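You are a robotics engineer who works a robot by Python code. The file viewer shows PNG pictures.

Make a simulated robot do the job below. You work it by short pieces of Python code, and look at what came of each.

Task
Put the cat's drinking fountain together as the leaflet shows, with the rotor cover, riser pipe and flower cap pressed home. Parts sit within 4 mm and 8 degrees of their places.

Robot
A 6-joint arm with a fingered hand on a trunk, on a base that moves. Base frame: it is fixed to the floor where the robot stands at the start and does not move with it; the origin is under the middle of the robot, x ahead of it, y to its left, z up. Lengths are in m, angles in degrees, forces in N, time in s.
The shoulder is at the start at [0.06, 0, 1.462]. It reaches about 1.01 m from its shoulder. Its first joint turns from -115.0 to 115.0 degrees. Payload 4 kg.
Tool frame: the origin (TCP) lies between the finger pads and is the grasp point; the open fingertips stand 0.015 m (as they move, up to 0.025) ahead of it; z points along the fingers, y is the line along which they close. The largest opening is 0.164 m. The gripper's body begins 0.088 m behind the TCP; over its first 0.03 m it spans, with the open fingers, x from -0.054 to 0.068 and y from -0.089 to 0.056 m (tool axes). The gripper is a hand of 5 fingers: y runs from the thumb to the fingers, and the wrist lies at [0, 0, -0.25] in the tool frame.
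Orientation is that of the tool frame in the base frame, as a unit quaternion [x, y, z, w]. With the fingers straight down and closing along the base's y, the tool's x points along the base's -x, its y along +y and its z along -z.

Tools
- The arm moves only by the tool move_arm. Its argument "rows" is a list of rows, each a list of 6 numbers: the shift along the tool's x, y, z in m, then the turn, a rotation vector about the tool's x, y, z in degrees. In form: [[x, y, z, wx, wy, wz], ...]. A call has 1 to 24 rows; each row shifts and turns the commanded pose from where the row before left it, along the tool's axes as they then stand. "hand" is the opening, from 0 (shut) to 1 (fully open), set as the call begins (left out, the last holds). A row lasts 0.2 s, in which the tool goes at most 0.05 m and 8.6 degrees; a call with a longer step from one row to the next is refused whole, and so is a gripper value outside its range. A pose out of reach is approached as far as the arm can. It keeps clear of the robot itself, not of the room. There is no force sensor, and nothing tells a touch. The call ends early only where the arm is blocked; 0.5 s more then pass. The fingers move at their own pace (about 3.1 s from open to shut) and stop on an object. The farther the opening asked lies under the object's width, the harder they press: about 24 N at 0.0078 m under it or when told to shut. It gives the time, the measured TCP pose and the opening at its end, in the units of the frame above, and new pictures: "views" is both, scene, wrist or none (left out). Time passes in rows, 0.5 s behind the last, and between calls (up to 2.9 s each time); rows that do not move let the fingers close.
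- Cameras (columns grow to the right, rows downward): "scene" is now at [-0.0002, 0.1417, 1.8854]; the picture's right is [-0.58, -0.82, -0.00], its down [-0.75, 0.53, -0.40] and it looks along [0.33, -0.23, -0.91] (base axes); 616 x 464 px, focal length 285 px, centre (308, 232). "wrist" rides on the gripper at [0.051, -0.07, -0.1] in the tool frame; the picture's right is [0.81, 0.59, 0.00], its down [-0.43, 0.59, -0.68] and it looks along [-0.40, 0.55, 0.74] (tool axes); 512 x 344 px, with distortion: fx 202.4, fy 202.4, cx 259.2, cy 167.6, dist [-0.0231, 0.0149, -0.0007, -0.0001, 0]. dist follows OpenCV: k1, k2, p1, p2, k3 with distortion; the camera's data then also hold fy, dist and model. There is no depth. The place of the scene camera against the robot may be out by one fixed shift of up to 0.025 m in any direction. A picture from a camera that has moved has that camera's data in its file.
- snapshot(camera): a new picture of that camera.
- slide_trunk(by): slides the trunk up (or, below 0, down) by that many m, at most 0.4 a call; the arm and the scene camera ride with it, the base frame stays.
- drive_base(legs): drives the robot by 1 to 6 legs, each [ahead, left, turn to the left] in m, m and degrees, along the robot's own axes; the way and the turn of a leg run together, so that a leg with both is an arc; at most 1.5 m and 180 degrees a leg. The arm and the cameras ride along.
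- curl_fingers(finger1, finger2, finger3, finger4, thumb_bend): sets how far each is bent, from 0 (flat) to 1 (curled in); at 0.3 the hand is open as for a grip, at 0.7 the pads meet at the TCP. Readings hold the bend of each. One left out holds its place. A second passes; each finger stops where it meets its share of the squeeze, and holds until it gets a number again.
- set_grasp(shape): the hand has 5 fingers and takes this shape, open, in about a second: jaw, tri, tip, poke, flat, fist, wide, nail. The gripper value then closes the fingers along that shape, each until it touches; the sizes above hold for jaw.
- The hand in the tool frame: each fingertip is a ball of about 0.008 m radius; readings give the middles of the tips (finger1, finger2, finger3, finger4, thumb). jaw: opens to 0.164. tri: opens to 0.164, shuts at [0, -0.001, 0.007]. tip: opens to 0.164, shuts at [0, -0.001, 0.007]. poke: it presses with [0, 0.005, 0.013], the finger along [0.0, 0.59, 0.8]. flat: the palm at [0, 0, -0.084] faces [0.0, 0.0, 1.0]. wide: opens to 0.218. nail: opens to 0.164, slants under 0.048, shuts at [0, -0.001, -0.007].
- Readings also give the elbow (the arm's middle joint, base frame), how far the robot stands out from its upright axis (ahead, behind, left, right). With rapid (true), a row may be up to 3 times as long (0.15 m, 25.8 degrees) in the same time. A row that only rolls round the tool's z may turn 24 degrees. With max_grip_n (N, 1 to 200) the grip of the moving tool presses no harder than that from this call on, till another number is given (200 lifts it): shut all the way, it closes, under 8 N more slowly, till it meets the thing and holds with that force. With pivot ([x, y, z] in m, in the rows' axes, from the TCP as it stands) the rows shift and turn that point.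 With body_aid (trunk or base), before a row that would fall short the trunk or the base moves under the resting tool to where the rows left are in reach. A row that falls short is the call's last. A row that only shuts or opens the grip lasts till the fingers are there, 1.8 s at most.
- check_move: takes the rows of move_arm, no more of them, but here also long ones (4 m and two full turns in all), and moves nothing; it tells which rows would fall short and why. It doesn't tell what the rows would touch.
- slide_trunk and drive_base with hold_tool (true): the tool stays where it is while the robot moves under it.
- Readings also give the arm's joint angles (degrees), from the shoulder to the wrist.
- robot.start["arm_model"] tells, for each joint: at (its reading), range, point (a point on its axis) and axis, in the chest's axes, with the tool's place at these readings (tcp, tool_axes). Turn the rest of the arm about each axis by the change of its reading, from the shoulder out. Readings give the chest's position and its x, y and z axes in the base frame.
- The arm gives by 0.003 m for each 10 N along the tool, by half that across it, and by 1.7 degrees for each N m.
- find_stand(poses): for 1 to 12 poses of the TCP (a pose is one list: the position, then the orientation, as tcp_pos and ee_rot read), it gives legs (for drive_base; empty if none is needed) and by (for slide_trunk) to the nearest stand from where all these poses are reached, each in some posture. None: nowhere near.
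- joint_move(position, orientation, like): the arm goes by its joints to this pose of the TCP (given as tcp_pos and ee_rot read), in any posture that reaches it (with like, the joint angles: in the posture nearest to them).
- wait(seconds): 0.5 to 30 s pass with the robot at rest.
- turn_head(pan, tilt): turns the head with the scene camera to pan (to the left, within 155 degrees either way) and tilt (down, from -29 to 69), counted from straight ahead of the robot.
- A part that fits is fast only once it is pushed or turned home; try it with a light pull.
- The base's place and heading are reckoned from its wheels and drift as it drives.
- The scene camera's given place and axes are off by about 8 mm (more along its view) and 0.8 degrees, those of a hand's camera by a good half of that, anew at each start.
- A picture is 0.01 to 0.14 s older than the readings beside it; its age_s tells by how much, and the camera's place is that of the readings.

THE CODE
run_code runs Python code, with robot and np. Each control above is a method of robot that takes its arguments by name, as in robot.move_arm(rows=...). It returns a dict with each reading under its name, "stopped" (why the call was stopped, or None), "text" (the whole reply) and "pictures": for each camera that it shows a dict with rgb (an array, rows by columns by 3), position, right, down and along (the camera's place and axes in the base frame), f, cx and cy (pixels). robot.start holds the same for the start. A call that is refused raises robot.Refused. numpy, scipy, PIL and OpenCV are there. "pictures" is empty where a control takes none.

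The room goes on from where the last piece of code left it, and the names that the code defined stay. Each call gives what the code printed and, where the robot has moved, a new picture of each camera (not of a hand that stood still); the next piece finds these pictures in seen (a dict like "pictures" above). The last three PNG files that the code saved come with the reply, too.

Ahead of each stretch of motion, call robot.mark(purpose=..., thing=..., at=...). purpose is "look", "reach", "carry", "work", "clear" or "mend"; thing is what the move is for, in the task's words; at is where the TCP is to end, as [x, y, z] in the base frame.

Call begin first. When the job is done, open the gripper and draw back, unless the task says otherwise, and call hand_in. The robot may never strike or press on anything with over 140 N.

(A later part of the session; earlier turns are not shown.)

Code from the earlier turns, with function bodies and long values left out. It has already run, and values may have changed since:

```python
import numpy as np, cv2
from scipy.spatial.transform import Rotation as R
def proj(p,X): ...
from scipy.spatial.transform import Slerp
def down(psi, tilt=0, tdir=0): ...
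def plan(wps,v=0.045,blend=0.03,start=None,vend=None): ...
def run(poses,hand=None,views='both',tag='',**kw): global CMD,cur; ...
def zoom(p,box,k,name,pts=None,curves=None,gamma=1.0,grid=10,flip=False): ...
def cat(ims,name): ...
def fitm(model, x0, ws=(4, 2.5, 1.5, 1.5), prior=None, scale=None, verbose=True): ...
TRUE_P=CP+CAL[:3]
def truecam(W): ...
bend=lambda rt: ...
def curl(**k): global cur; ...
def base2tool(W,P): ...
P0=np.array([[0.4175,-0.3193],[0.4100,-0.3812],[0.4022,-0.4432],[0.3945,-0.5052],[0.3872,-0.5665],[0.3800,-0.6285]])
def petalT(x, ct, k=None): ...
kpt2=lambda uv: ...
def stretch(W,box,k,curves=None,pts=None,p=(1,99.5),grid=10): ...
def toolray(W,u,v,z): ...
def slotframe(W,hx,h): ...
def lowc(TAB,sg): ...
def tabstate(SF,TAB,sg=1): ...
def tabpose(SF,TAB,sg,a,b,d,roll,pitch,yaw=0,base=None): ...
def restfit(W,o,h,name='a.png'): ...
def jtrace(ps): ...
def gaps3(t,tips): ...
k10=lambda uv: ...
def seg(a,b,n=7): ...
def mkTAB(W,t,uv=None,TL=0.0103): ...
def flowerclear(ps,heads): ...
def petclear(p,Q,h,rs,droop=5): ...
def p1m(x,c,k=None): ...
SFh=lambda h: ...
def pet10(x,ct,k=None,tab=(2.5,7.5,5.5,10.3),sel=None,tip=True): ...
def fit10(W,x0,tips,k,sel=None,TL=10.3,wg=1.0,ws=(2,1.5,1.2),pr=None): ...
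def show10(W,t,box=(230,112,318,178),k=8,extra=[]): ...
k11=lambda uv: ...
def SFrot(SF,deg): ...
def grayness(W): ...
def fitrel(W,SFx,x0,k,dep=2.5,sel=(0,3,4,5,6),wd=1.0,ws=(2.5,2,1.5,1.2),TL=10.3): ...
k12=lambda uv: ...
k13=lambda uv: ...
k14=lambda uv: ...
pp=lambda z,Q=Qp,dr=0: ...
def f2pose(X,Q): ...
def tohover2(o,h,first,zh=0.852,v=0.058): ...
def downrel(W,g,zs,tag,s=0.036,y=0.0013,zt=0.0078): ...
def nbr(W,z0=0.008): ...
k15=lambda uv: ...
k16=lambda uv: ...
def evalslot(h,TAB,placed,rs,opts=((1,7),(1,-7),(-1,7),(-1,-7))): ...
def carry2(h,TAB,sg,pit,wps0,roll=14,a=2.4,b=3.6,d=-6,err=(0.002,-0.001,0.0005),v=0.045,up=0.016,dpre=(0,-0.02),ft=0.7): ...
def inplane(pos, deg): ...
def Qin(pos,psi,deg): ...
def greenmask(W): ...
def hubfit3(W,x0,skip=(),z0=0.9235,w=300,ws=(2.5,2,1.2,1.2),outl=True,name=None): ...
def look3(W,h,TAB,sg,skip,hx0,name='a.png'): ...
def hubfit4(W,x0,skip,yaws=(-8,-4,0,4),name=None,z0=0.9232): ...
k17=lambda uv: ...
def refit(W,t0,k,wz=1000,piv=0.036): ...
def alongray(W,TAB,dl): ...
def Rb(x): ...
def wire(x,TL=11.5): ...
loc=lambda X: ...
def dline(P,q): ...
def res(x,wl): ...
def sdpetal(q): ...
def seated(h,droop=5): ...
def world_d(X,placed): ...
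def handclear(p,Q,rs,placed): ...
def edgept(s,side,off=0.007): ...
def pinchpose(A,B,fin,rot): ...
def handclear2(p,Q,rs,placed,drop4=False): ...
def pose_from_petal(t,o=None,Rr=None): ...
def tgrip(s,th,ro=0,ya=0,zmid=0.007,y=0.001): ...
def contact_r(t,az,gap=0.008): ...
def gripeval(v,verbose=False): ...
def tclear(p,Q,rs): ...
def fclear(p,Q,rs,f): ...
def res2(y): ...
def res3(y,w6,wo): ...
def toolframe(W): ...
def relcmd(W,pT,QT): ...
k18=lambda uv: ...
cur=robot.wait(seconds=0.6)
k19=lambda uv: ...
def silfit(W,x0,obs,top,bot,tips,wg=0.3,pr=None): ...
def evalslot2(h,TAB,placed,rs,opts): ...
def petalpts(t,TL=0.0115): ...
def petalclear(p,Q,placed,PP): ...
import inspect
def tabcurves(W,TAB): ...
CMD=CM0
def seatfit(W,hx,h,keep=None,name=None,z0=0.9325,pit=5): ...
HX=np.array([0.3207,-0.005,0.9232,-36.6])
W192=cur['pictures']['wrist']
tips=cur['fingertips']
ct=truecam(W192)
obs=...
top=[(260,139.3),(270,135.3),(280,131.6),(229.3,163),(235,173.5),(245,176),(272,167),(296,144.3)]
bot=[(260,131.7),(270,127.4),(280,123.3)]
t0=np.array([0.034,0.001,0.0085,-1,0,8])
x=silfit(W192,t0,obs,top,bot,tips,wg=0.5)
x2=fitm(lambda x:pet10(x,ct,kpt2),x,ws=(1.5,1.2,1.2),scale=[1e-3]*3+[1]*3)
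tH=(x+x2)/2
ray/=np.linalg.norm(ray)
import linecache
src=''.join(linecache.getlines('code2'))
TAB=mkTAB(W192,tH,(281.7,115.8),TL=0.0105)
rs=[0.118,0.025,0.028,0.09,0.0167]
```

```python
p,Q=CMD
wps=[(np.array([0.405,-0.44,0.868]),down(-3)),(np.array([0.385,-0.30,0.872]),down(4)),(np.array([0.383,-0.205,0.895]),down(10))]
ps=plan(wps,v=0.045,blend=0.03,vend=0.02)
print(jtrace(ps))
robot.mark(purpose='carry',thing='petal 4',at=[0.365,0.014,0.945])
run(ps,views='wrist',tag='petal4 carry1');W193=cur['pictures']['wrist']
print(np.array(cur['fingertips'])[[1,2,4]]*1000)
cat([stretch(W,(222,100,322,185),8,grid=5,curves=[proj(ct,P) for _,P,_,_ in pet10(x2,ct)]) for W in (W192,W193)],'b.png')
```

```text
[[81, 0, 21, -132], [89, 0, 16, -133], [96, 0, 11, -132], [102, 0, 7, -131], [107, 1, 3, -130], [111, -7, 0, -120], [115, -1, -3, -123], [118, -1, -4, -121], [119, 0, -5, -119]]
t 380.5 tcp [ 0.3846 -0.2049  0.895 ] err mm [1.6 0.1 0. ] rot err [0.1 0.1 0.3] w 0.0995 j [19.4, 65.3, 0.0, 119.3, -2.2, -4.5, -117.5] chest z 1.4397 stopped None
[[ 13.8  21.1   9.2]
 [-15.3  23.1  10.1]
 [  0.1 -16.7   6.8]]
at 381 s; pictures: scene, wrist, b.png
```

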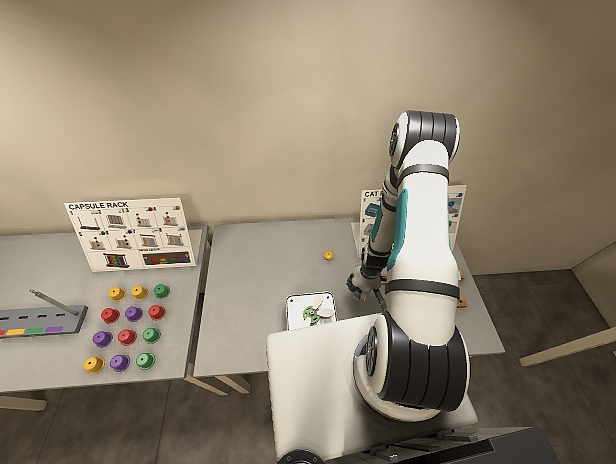

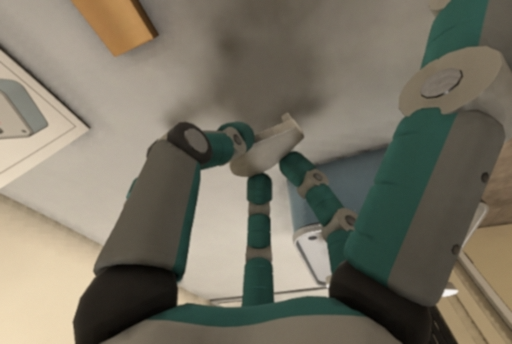

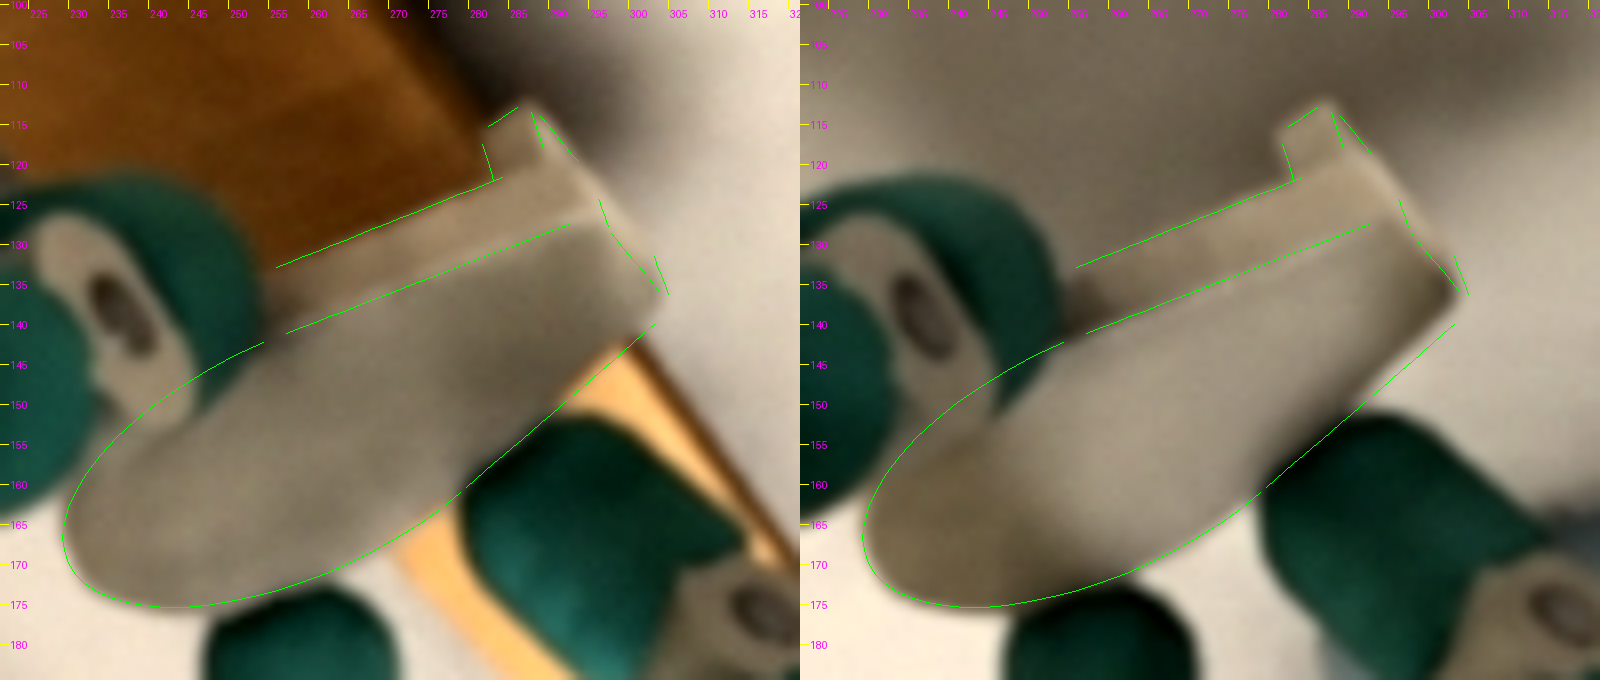

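```python
hS=23.4;sg=-1
ps=carry2(hS,TAB,sg,-6,[(np.array([0.384,-0.155,0.945]),down(14)),(np.array([0.377,-0.085,0.978]),down(18)*R.from_euler('y',-2,degrees=True))],roll=13,a=0.3,b=3,d=-6,up=0.016,dpre=(0.002,-0.018))
print(jtrace(ps));print(np.round([q[0] for q in ps],3))
L,Rt=TAB
print([np.round(q[0]+q[1].apply(lowc(TAB,sg)),3).tolist() for q in ps])
print([handclear2(p_,Q_,rs,[-36.6,143.4,-96.6]) for p_,Q_ in ps[-4::3]])
```

```text
[[122, 0, -5, -118], [126, -1, -4, -116], [130, -4, -5, -109], [133, -6, -6, -103], [135, 0, -8, -103], [136, 5, -11, -103], [136, 9, -12, -103], [135, 11, -14, -103], [134, 12, -14, -103], [134, 12, -15, -102]]
[[ 0.383 -0.191  0.909]
 [ 0.384 -0.164  0.936]
 [ 0.382 -0.132  0.956]
 [ 0.378 -0.097  0.972]
 [ 0.372 -0.059  0.977]
 [ 0.366 -0.024  0.977]
 [ 0.363 -0.004  0.974]
 [ 0.361  0.007  0.969]
 [ 0.361  0.013  0.964]
 [ 0.36   0.014  0.96 ]]
[[0.357, -0.192, 0.88], [0.357, -0.166, 0.907], [0.356, -0.134, 0.927], [0.353, -0.1, 0.943], [0.348, -0.064, 0.947], [0.342, -0.029, 0.946], [0.34, -0.009, 0.943], [0.339, 0.001, 0.937], [0.338, 0.007, 0.933], [0.338, 0.008, 0.929]]
[{'pipe': (23.4, 2), 'hub': (34.7, 2), 'lid': (70.9, 2), -36.6: (30.6, 2), 143.4: (36.9, 2), -96.6: (40.5, 2)}, {'pipe': (24.0, 2), 'hub': (21.3, 2), 'lid': (56.6, 2), -36.6: (22.4, 5), 143.4: (29.7, 2), -96.6: (35.5, 1)}]
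at 381 s; pictures: none, as the robot has not moved
```

```python
robot.mark(purpose='carry',thing='petal 4',at=[float(v) for v in ps[-1][0]])
run(ps,views='wrist',tag='petal4 carry2');W194=cur['pictures']['wrist']
print(np.array(cur['fingertips'])[[1,2,4]]*1000)
cat([stretch(W,(222,100,322,185),8,grid=5,curves=[proj(ct,P) for _,P,_,_ in pet10(x2,ct)]) for W in (W193,W194)],'b.png')
SK=[-216,-96,-36]
hx,SF=look3(W194,hS,TAB,sg,SK,HX)
hubfit3(W194,hx,skip=SK,name='c.png')
```

```text
t 382.9 tcp [0.3634 0.0145 0.9599] err mm [ 3.   0.6 -0.2] rot err [0.1 0.1 0.2] w 0.0995 j [-21.3, 54.2, 0.0, 133.7, 11.0, -14.2, -102.2] chest z 1.4388 stopped None
[[ 13.8  21.1   9.2]
 [-15.3  23.1  10.1]
 [  0.1 -16.7   6.8]]
fit [  0.3203  -0.0056   0.9243 -37.0484] n 65 med res px 0.14
hub [  0.3203  -0.0056   0.9243 -37.0484] state {'a': 0.35, 'b': -0.27, 'd': -4.36, 'pitch': -6.01, 'roll': 12.82, 'yaw': -0.53}
fit [  0.3203  -0.0056   0.9243 -37.0341] n 65 med res px 0.14
at 383 s; pictures: scene, wrist, b.png, a.png, c.png
```

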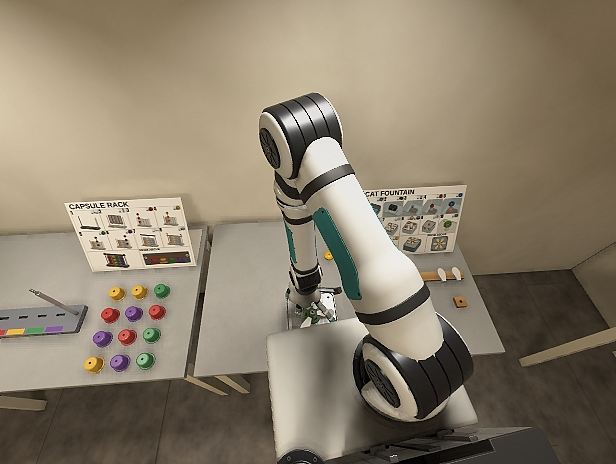

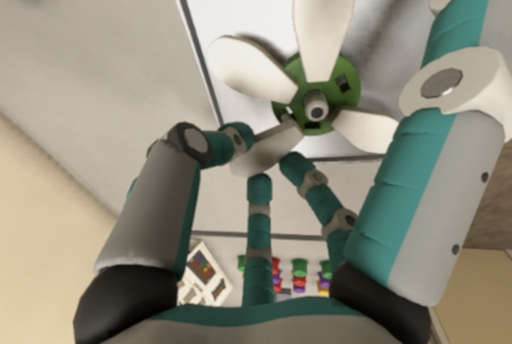

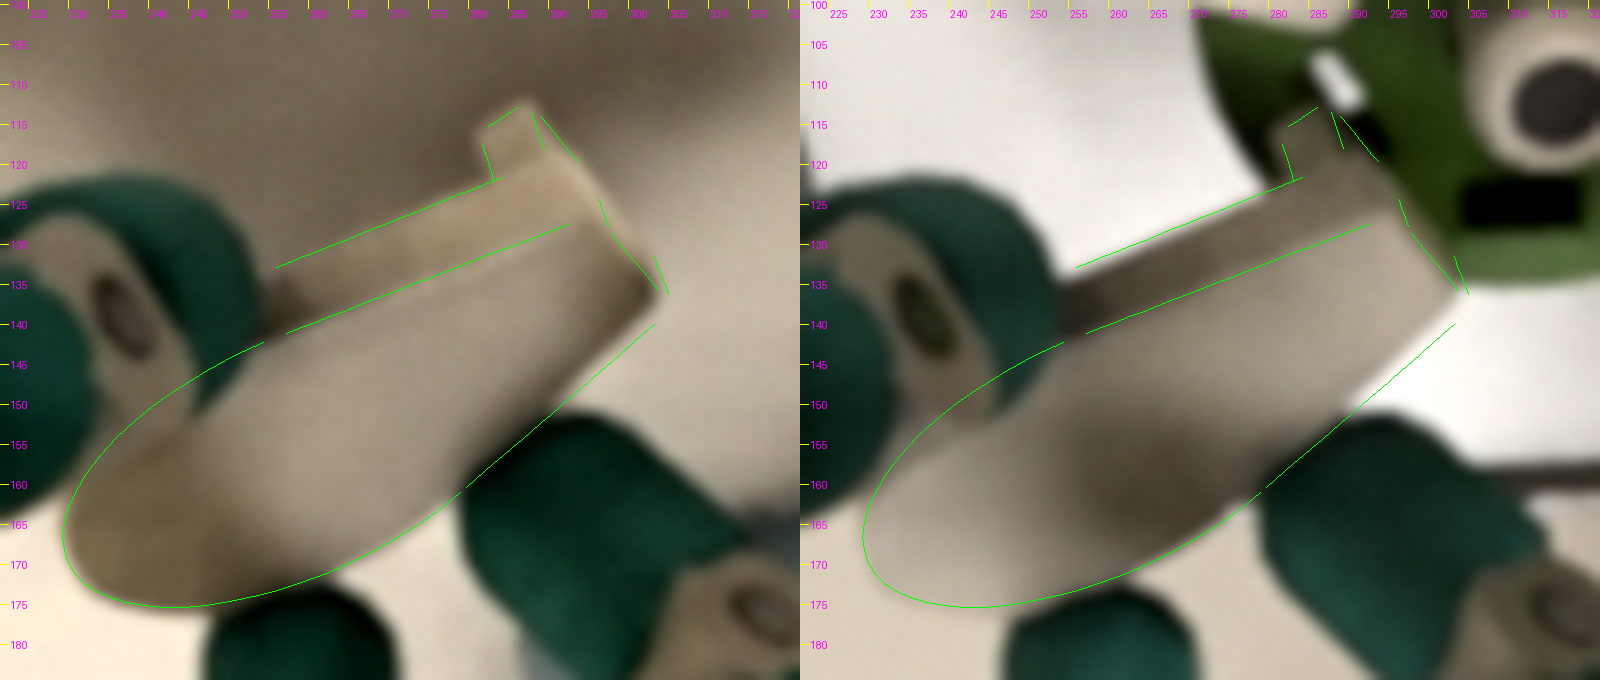

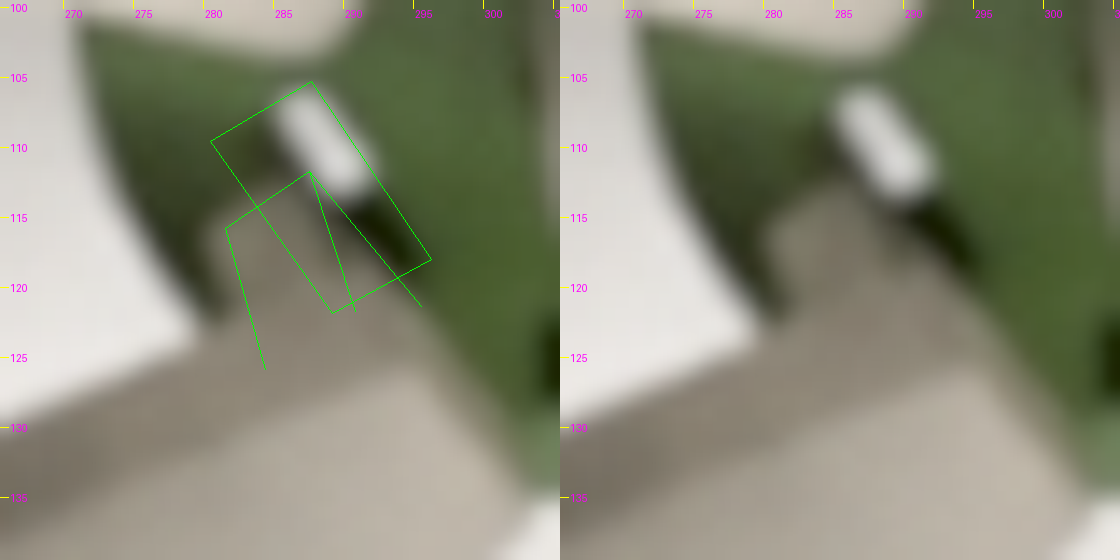

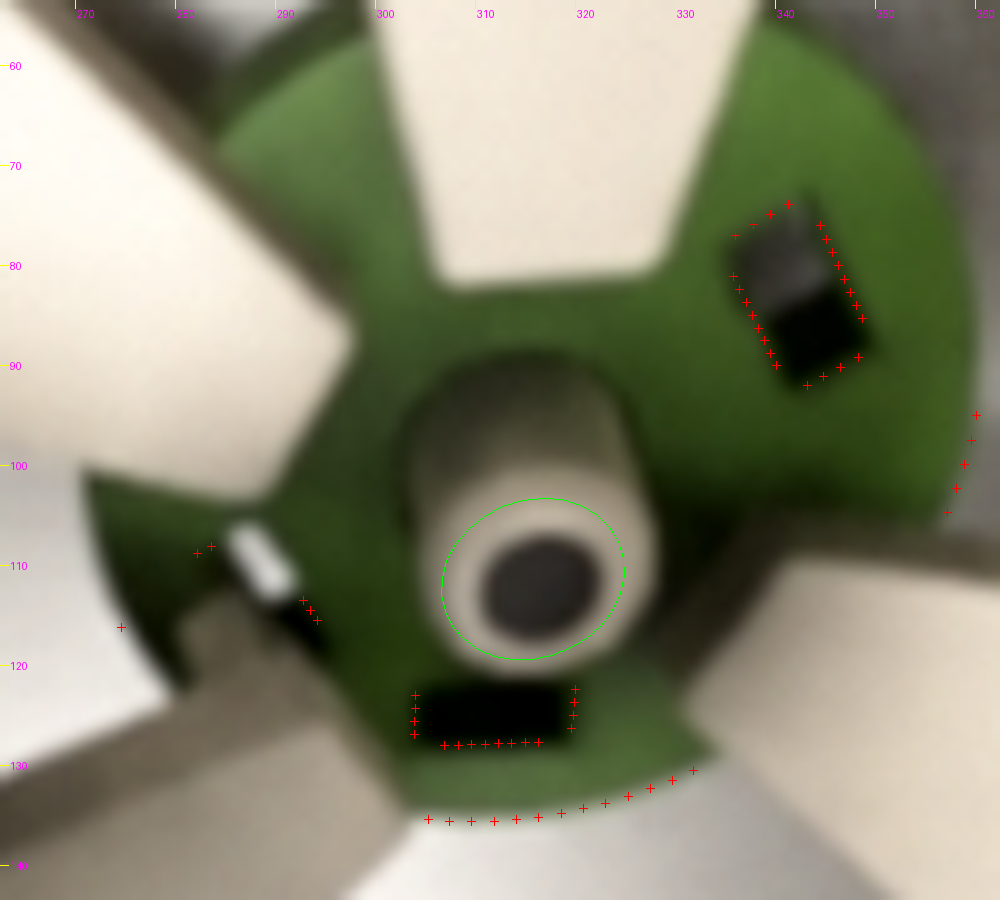

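```python
TAB=(toolray(W194,280.4,115.5,0.0272),R.from_euler('y',-1,degrees=True)*TAB[1]);print(TAB[0]*1e3)
hx=hubfit3(W194,hx,skip=SK,z0=0.9233,w=2000);SF=slotframe(W194,hx,hS);print(tabstate(SF,TAB,sg))
I0=CMD
seq=[(0,1.8,-3.2),(-0.2,2.4,-1.6),(-0.3,2.4,-0.6),(0.2,2.3,0.3),(0.7,2.0,0.9),(0.7,1.2,1.4),(0.6,0.6,1.8)]
ps=[tabpose(SF,TAB,sg,*s,13,-6.5,base=I0) for s in seq]
robot.mark(purpose='carry',thing='petal 4',at=[float(v) for v in ps[-1][0]])
run(ps,views='wrist');W195=cur['pictures']['wrist']
print(np.array(cur['fingertips'])[[1,2,4]]*1000)
cat([stretch(W,(222,95,322,180),8,grid=5,curves=[proj(ct,P) for _,P,_,_ in pet10(x2,ct)]) for W in (W194,W195)],'b.png')
hx2,SF2=look3(W195,hS,TAB,sg,SK,hx)
```

```text
[25.0783 -6.92   27.2   ]
fit [  0.3202  -0.0053   0.9238 -37.0823] n 64 med res px 0.15
{'a': -0.28, 'b': 0.56, 'd': -4.59, 'pitch': -7.03, 'roll': 12.83, 'yaw': -0.39}
t 384.6 tcp [0.3634 0.0142 0.9522] err mm [ 3.5  0.7 -1.3] rot err [-0.1 -0.2  0.1] w 0.0995 j [-21.7, 55.5, 0.0, 132.8, 13.2, -14.3, -103.5] chest z 1.4388 stopped None
[[ 13.8  21.1   9.2]
 [-15.3  23.1  10.1]
 [  0.1 -16.7   6.8]]
fit [  0.3214  -0.0048   0.9223 -35.9541] n 61 med res px 0.18
hub [  0.3214  -0.0048   0.9223 -35.9541] state {'a': 0.11, 'b': 1.58, 'd': 2.18, 'pitch': -6.63, 'roll': 13.26, 'yaw': 1.03}
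at 385 s; pictures: scene, wrist, b.png, a.png
```

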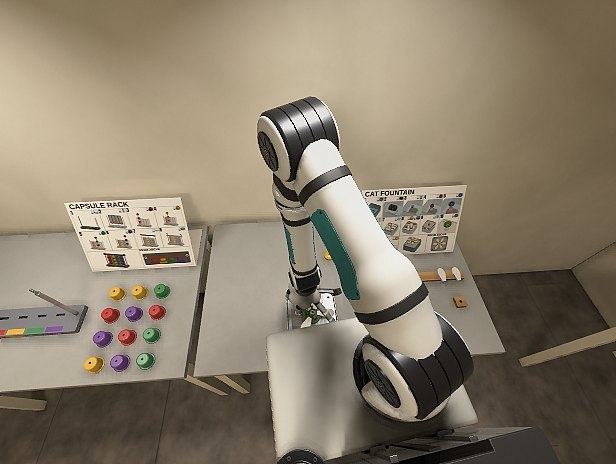

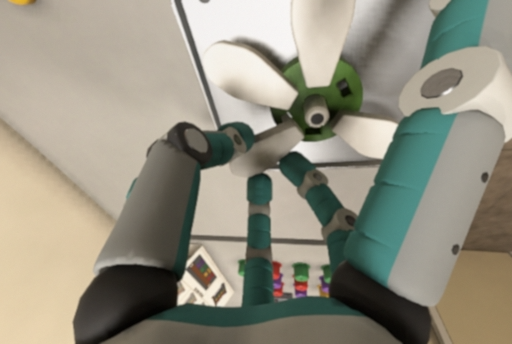

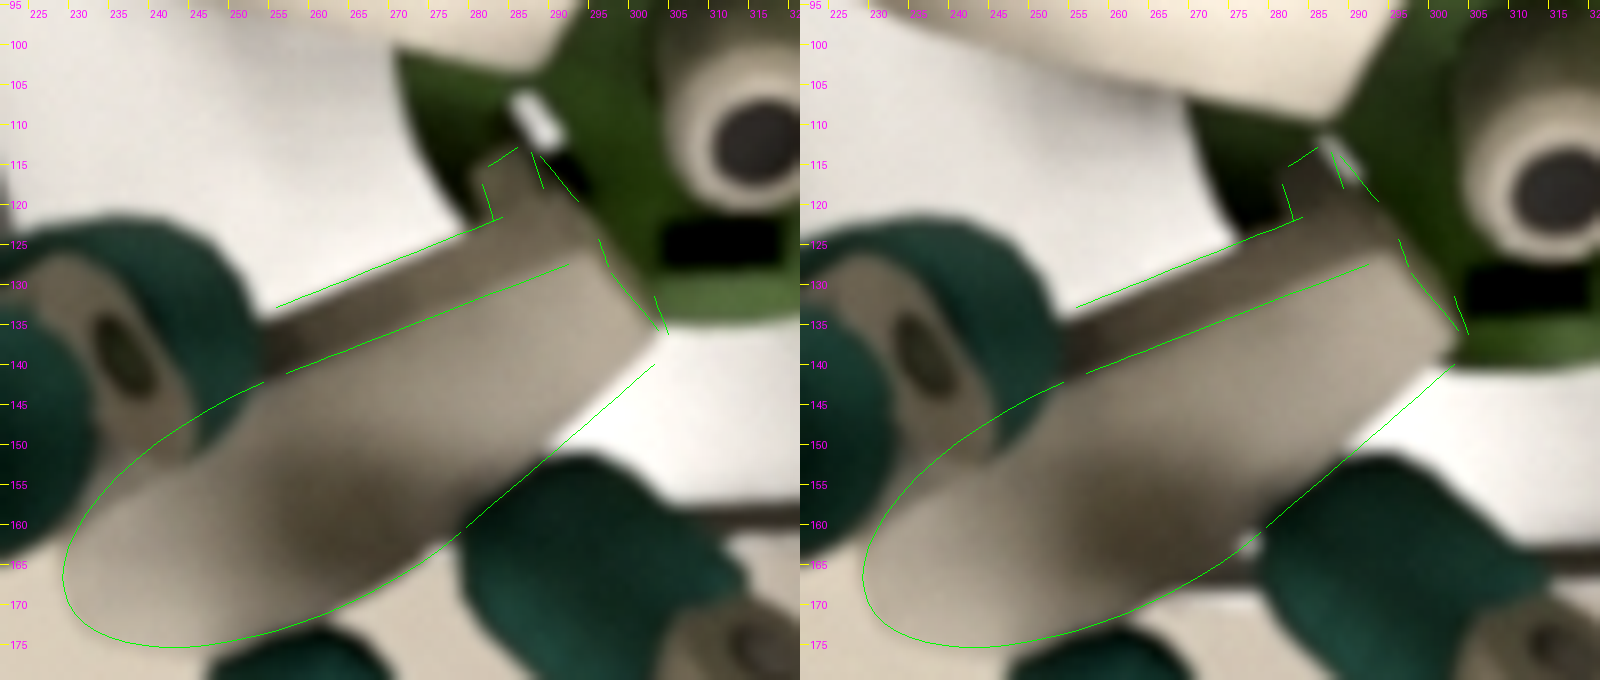

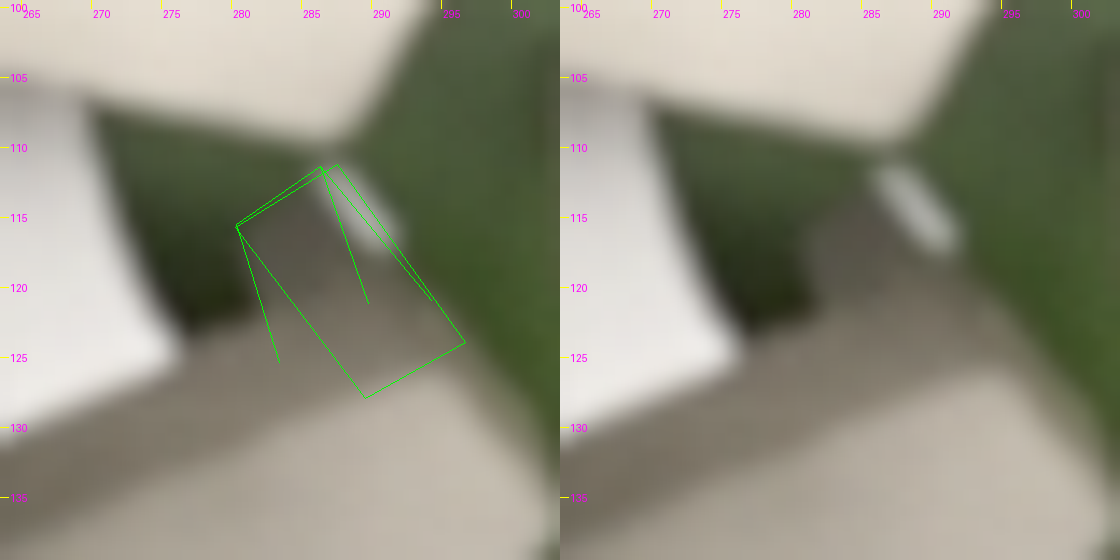

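```python
hx=hubfit3(W195,hx2,skip=SK,z0=0.9230,w=1000);SF=slotframe(W195,hx,hS);print(tabstate(SF,TAB,sg))
I0=CMD;s_=tabstate(SF,TAB,sg)
seq=[(0.3,0.75,s_['d'],13.2,-6.6,0.3),(0.45,0.3,s_['d']+0.1,13,-6.5,-0.3),(0.45,0.35,3.3,11.8,-6.2,-0.5),(0.4,0.45,4.2,9.8,-5.7,-0.5)]
ps=[tabpose(SF,TAB,sg,a,b,d,ro,pi,yaw=yw,base=I0) for a,b,d,ro,pi,yw in seq]
print(jtrace(ps))
robot.mark(purpose='carry',thing='petal 4',at=[float(v) for v in ps[-1][0]])
run(ps,views='wrist');W196=cur['pictures']['wrist']
print(np.array(cur['fingertips'])[[1,2,4]]*1000)
cat([stretch(W,(222,95,322,180),8,grid=5,curves=[proj(ct,P) for _,P,_,_ in pet10(x2,ct)]) for W in (W195,W196)],'b.png')
hx2,SF2=look3(W196,hS,TAB,sg,SK,hx)
```

```text
fit [  0.3215  -0.005    0.9226 -35.9965] n 59 med res px 0.21
{'a': 0.1, 'b': 1.35, 'd': 2.52, 'pitch': -6.63, 'roll': 13.26, 'yaw': 0.99}
[[133, 12, -14, -103], [133, 12, -14, -103], [133, 6, -13, -99], [132, -3, -12, -92]]
t 385.9 tcp [0.3609 0.0132 0.9499] err mm [ 0.5  0.  -1.4] rot err [-0.1  0.2  0.2] w 0.0995 j [-18.6, 55.6, 0.0, 131.9, -2.9, -11.9, -92.1] chest z 1.4388 stopped None
[[ 13.8  21.1   9.2]
 [-15.3  23.1  10.1]
 [  0.1 -16.7   6.8]]
fit [  0.3202  -0.0072   0.9232 -35.6323] n 54 med res px 0.16
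hub [  0.3202  -0.0072   0.9232 -35.6323] state {'a': 0.44, 'b': -0.18, 'd': 4.09, 'pitch': -5.41, 'roll': 9.68, 'yaw': -0.33}
at 386 s; pictures: scene, wrist, b.png, a.png
```

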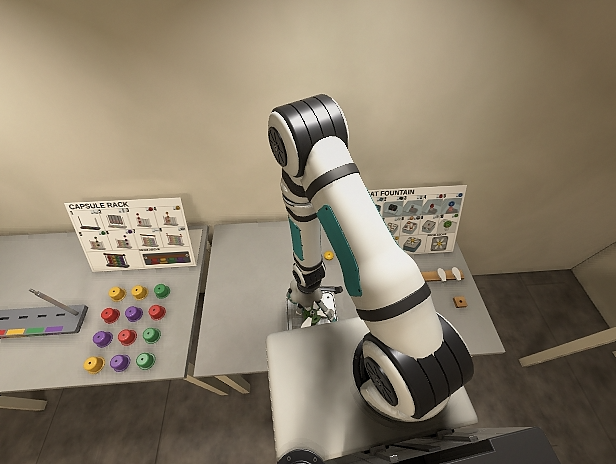

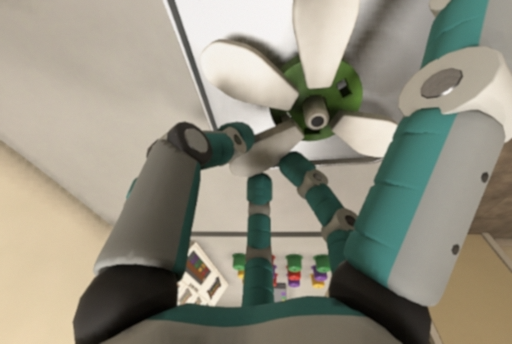

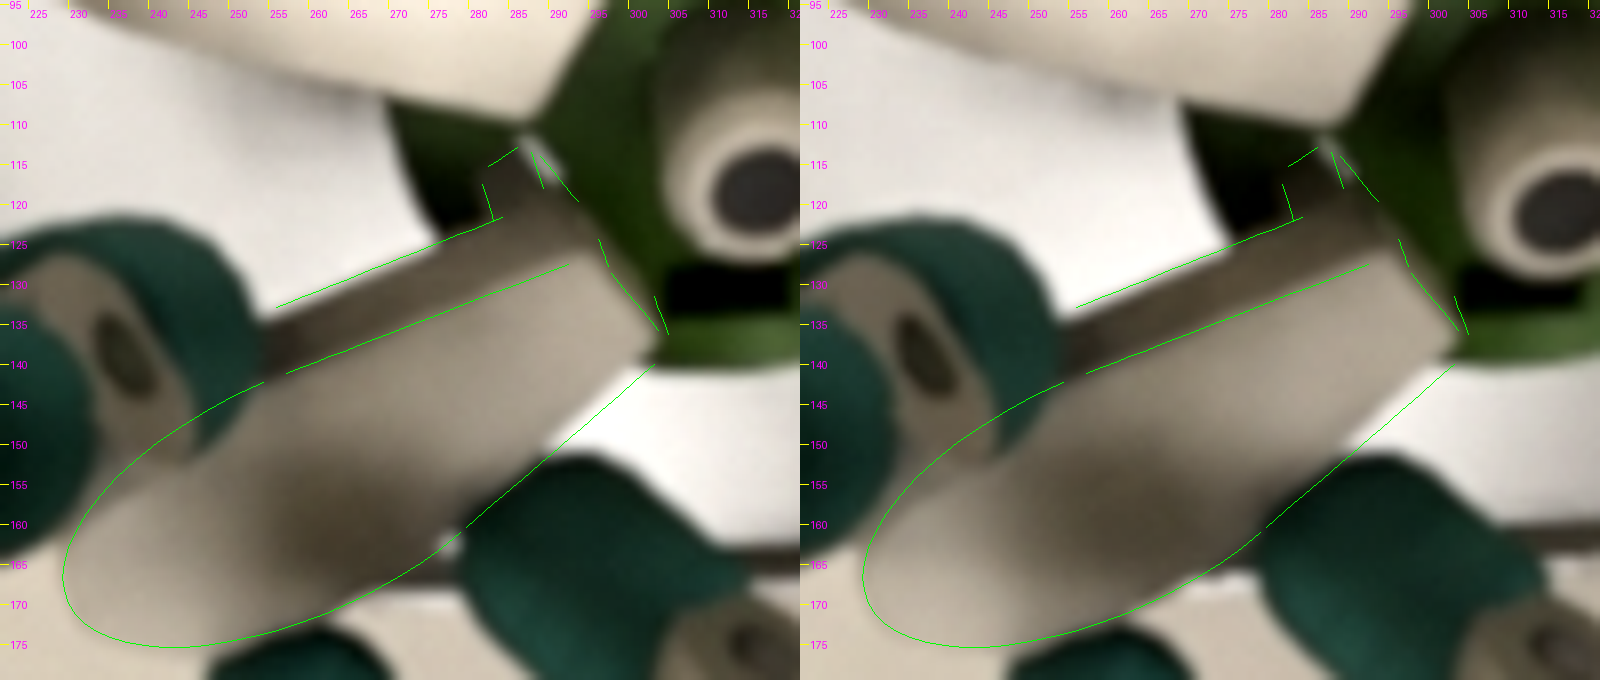

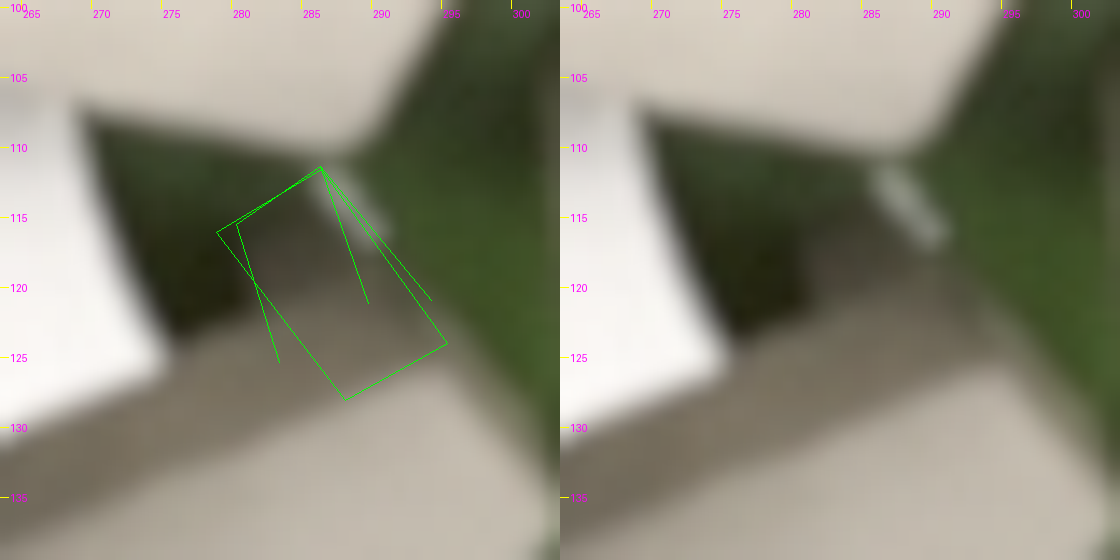

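```python
hx,SF=hx2,SF2;I0=CMD
seq=[(0.42,-0.15,4.9,8.3,-5.2,-0.3),(0.4,-0.15,5.8,6.8,-4.9,-0.3),(0.4,-0.15,6.8,5.4,-4.5,-0.3),(0.4,-0.15,7.6,4.4,-4.2,-0.3),(0.4,-0.15,8.2,3.8,-4,-0.3)]
ps=[tabpose(SF,TAB,sg,a,b,d,ro,pi,yaw=yw,base=I0) for a,b,d,ro,pi,yw in seq]
print(jtrace(ps))
robot.mark(purpose='carry',thing='petal 4',at=[float(v) for v in ps[-1][0]])
run(ps,views='wrist');W197=cur['pictures']['wrist']
print(np.array(cur['fingertips'])[[1,2,4]]*1000)
cat([stretch(W,(222,95,322,180),8,grid=5,curves=[proj(ct,P) for _,P,_,_ in pet10(x2,ct)]) for W in (W196,W197)],'b.png')
hx2,SF2=look3(W197,hS,TAB,sg,SK,hx)
```

```text
[[132, -10, -12, -86], [131, -18, -12, -79], [131, -27, -11, -72], [130, -33, -11, -66], [130, -37, -11, -63]]
t 387.3 tcp [0.3655 0.0091 0.9458] err mm [ 3.1 -1.5 -0.2] rot err [-0.1 -0.1  0.3] w 0.0995 j [-13.6, 56.7, 0.0, 129.8, -37.1, -10.6, -62.9] chest z 1.4388 stopped None
[[ 13.8  21.1   9.2]
 [-15.3  23.1  10.1]
 [  0.1 -16.7   6.8]]
fit [  0.3193  -0.006    0.9232 -33.6258] n 43 med res px 0.08
hub [  0.3193  -0.006    0.9232 -33.6258] state {'a': -0.03, 'b': -0.11, 'd': 7.87, 'pitch': -4.23, 'roll': 3.96, 'yaw': 1.74}
at 387 s; pictures: scene, wrist, b.png, a.png
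```

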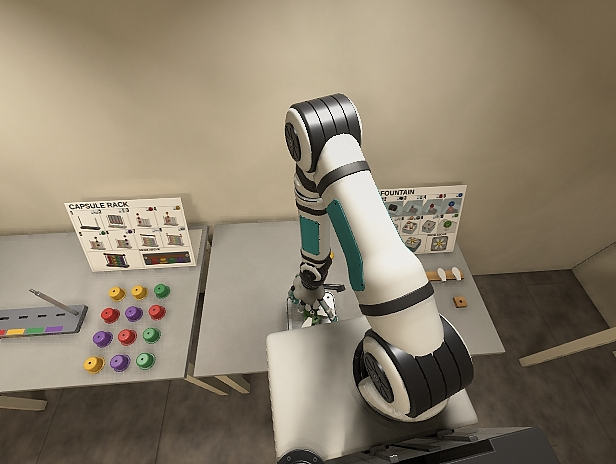

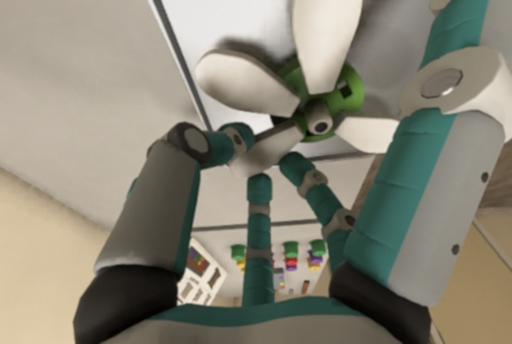

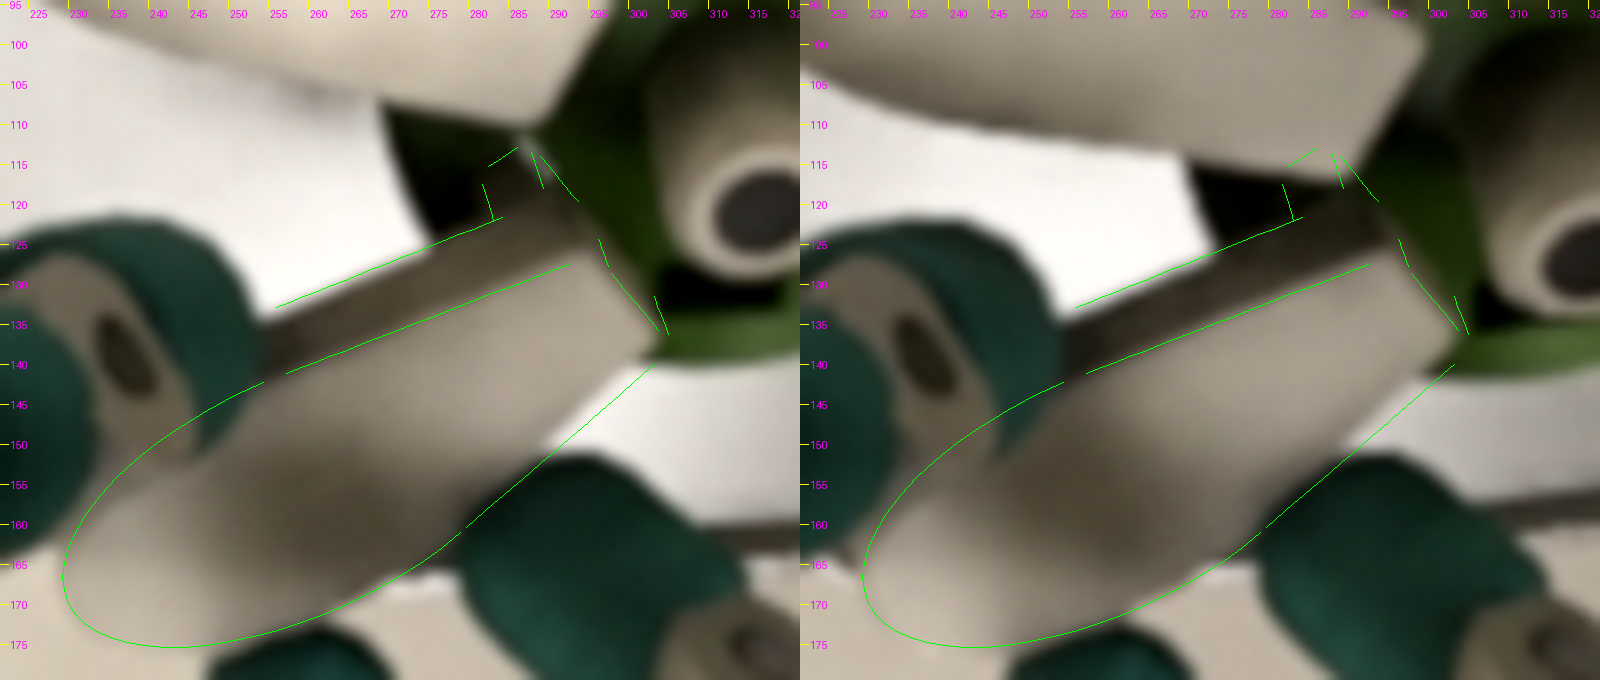

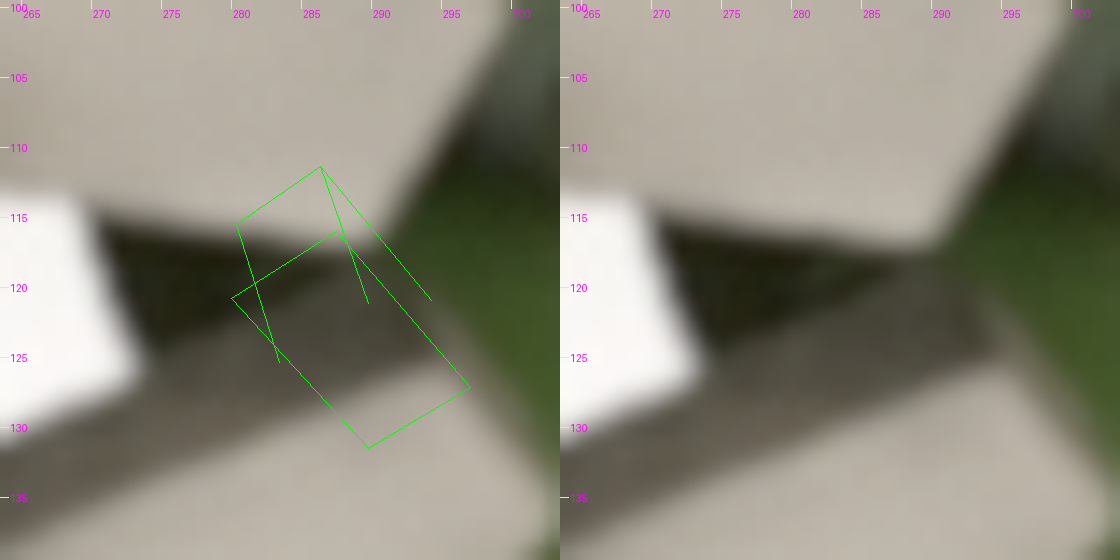

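```python
hx,SF=hx2,SF2
robot.mark(purpose='clear',thing='petal 4',at=[float(v) for v in CMD[0]])
curl(finger2=bend(0.030),finger3=bend(0.031),thumb_bend=bend(0.0215))
W198=robot.snapshot(camera='wrist')['pictures']['wrist']
cat([stretch(W,(185,30,395,200),4,grid=10) for W in (W197,W198)],'b.png')
cv=[]
for h in (26,-34,-94):
    x,c_=seatfit(W198,hx,h,keep=lambda uv:~((uv[:,0]<255)&(uv[:,1]>118)&(uv[:,1]<158))&(uv[:,1]>3));cv+=c_
stretch(W198,(190,30,370,190),6,curves=cv).save('a.png')
```

```text
t 388.6 bend [0.0, 0.57, 0.56, 0.3, 0.63] tips r [117.8  32.6  34.8  89.7  21.8] z [-10.4   9.6   9.9   7.2   7.3]
slot 26.4 root r,t,z above hub [17.9  4.8  3.4] dyaw -2.4 droop -0.5 roll -2.7
slot -33.6 root r,t,z above hub [14.9  1.1  7.4] dyaw -0.9 droop 4.7 roll -2.4
slot -93.6 root r,t,z above hub [14.2 -1.4  6.8] dyaw -1.8 droop 4.7 roll 3.0
at 389 s; pictures: scene, wrist, b.png, a.png
```

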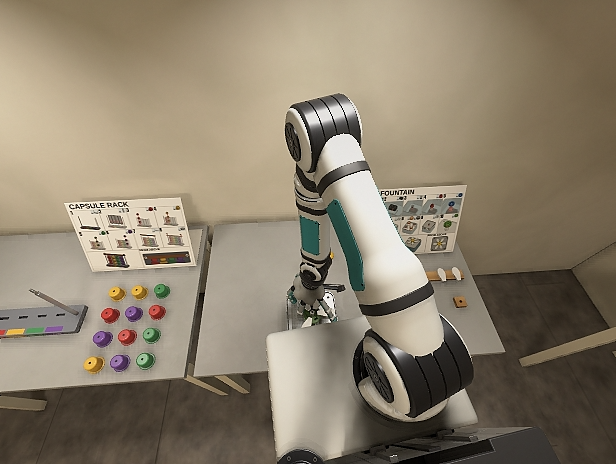

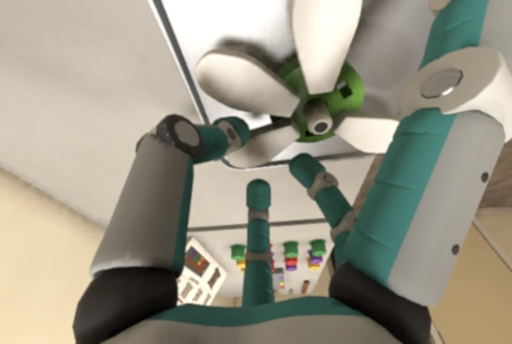

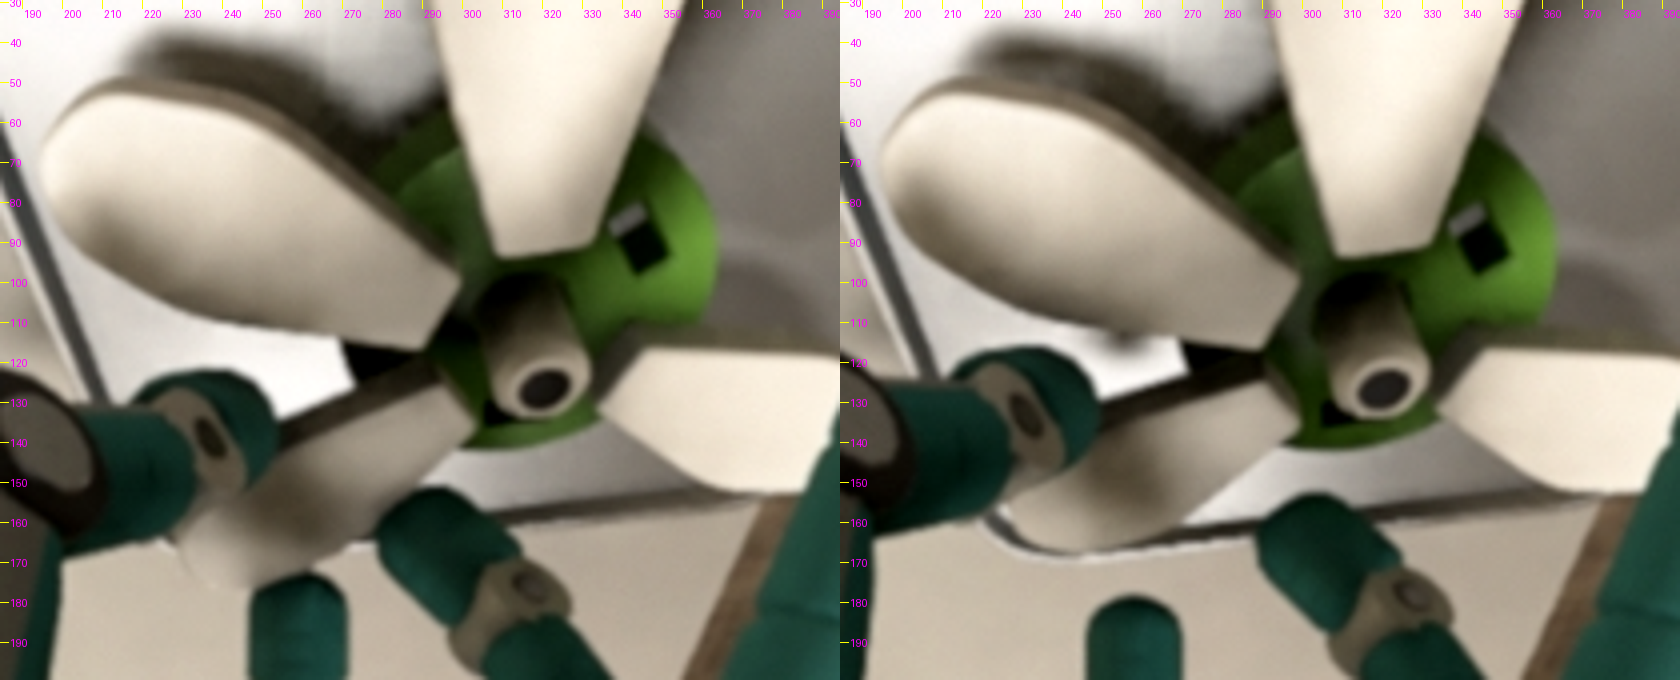

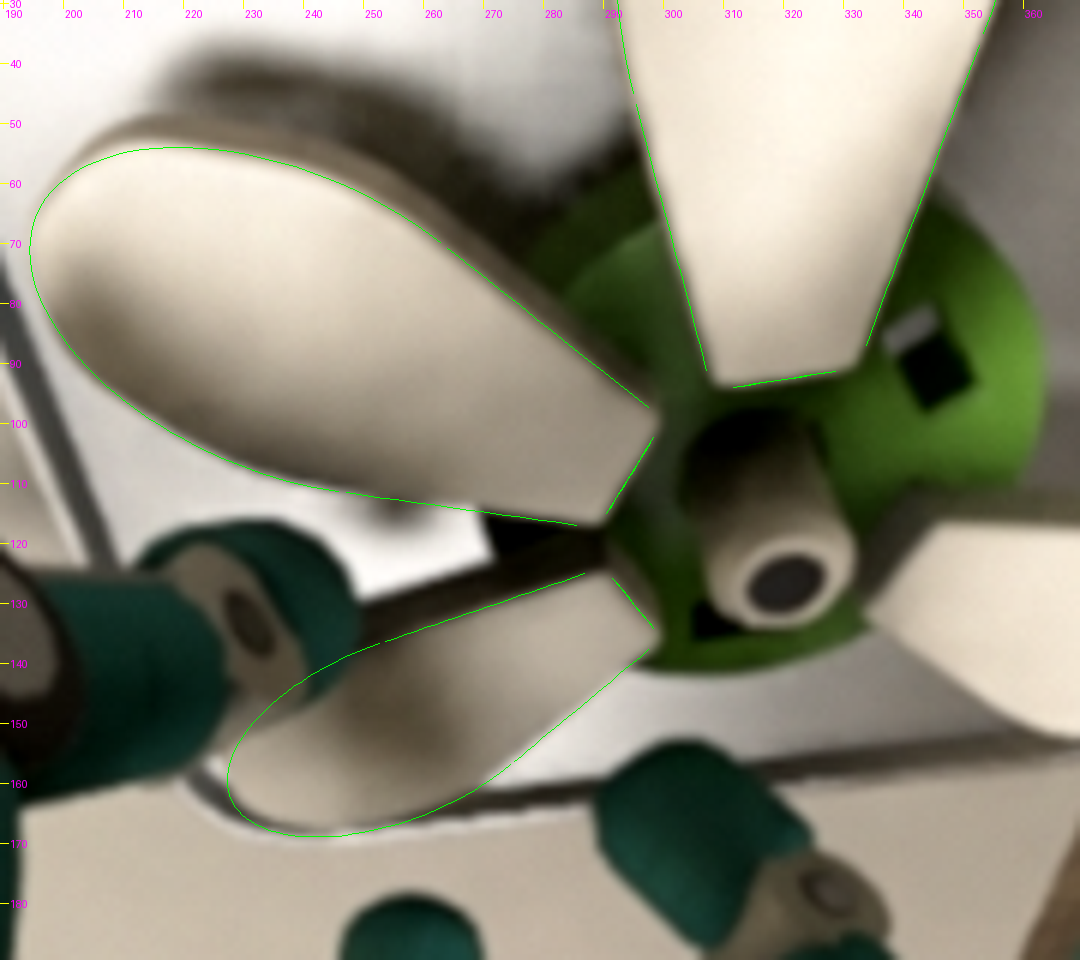

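```python
HX=np.array([0.3205,-0.0053,0.9232,-34.0])
p,Q=CMD
Qm=Slerp([0,1],R.concatenate([Q,down(20)]))(0.4)
ps=tohover2(P0[4]+[0,0.001],-6.6,[(p+[0,0,0.014],Q),(p+[0.003,-0.008,0.03],Qm),(np.array([0.372,-0.10,0.982]),down(16))])
print(jtrace(ps));print(np.round([q[0] for q in ps],3))
print([handclear2(p_,Q_,[0.118,0.032,0.034,0.09,0.022],[-34,26,146,-94]) for p_,Q_ in ps[:3]])
```

```text
[[132, -39, -7, -60], [134, -24, -5, -79], [133, -2, -3, -107], [131, -1, -2, -114], [128, 10, 0, -131], [123, 1, 4, -126], [117, 0, 7, -130], [110, 0, 12, -132], [101, 0, 16, -134], [90, 0, 21, -135], [78, 0, 27, -136], [70, 0, 30, -136], [65, 0, 31, -137], [62, 0, 32, -137]]
[[ 0.365  0.001  0.971]
 [ 0.369 -0.052  0.979]
 [ 0.372 -0.107  0.981]
 [ 0.376 -0.162  0.977]
 [ 0.38  -0.217  0.972]
 [ 0.383 -0.272  0.967]
 [ 0.387 -0.327  0.963]
 [ 0.392 -0.381  0.953]
 [ 0.399 -0.433  0.936]
 [ 0.406 -0.485  0.919]
 [ 0.413 -0.537  0.902]
 [ 0.417 -0.562  0.881]
 [ 0.42  -0.567  0.863]
 [ 0.421 -0.57   0.852]]
[{'pipe': (25.7, 2), 'hub': (34.8, 2), 'lid': (65.8, 5), -34: (25.8, 5), 26: (26.8, 2), 146: (35.7, 2), -94: (45.5, 2)}, {'pipe': (35.8, 2), 'hub': (42.9, 2), 'lid': (72.6, 5), -34: (34.8, 2), 26: (42.6, 3), 146: (56.5, 2), -94: (36.7, 2)}, {'pipe': (74.5, 2), 'hub': (68.7, 2), 'lid': (74.1, 2), -34: (46.0, 3), 26: (81.1, 3), 146: (91.4, 2), -94: (45.5, 2)}]
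at 389 s; pictures: none, as the robot has not moved
```

```python
ps=[(p+[0,0,0.01],Q)]+ps
robot.mark(purpose='reach',thing='petal 5',at=[float(v) for v in ps[-1][0]])
run(ps,views='both',rapid=True);W199=cur['pictures']['wrist'];S199=cur['pictures']['scene']
print(np.array(cur['fingertips'])[[1,2,4]]*1000)
g=restfit(W199,P0[4]+[0,0.001],-6.6,'b.png')
o=base2tool(W199,[g[0],g[1],0.8235]);print(o*1e3)
n=nbr(W199,z0=o[2])
xt=fitm(lambda x:petalT(x,ct,lambda uv:uv[:,0]>252),[o[0],o[1],o[2],0.5],ws=(3,1.5,1.2));print(xt*[1e3,1e3,1e3,1])
zoom(S199,(280,285,345,335),14,'a.png',grid=10)
```

```text
t 392.8 tcp [ 0.425  -0.5712  0.8514] err mm [ 3.7 -1.  -0.6] rot err [0.  0.1 0.2] w 0.0988 j [52.6, 86.0, 0.0, 62.0, -0.2, 32.1, -136.2] chest z 1.4398 stopped None
[[ 17.8  25.    7.6]
 [-19.   26.4   6.9]
 [ -0.6 -21.8   7.3]]
fit [ 0.3881 -0.5664 -6.2068] n 106 med res px 0.2
[36.4853  0.4268 29.0258]
neighbour in tool [ 37.12 -61.79  28.48  -0.2 ]
fit [0.0339 0.0141 0.0559 2.7763] n 38 med res px 0.36
[33.8956 14.1273 55.9362  2.7763]
at 393 s; pictures: scene, wrist, b.png, a.png
```

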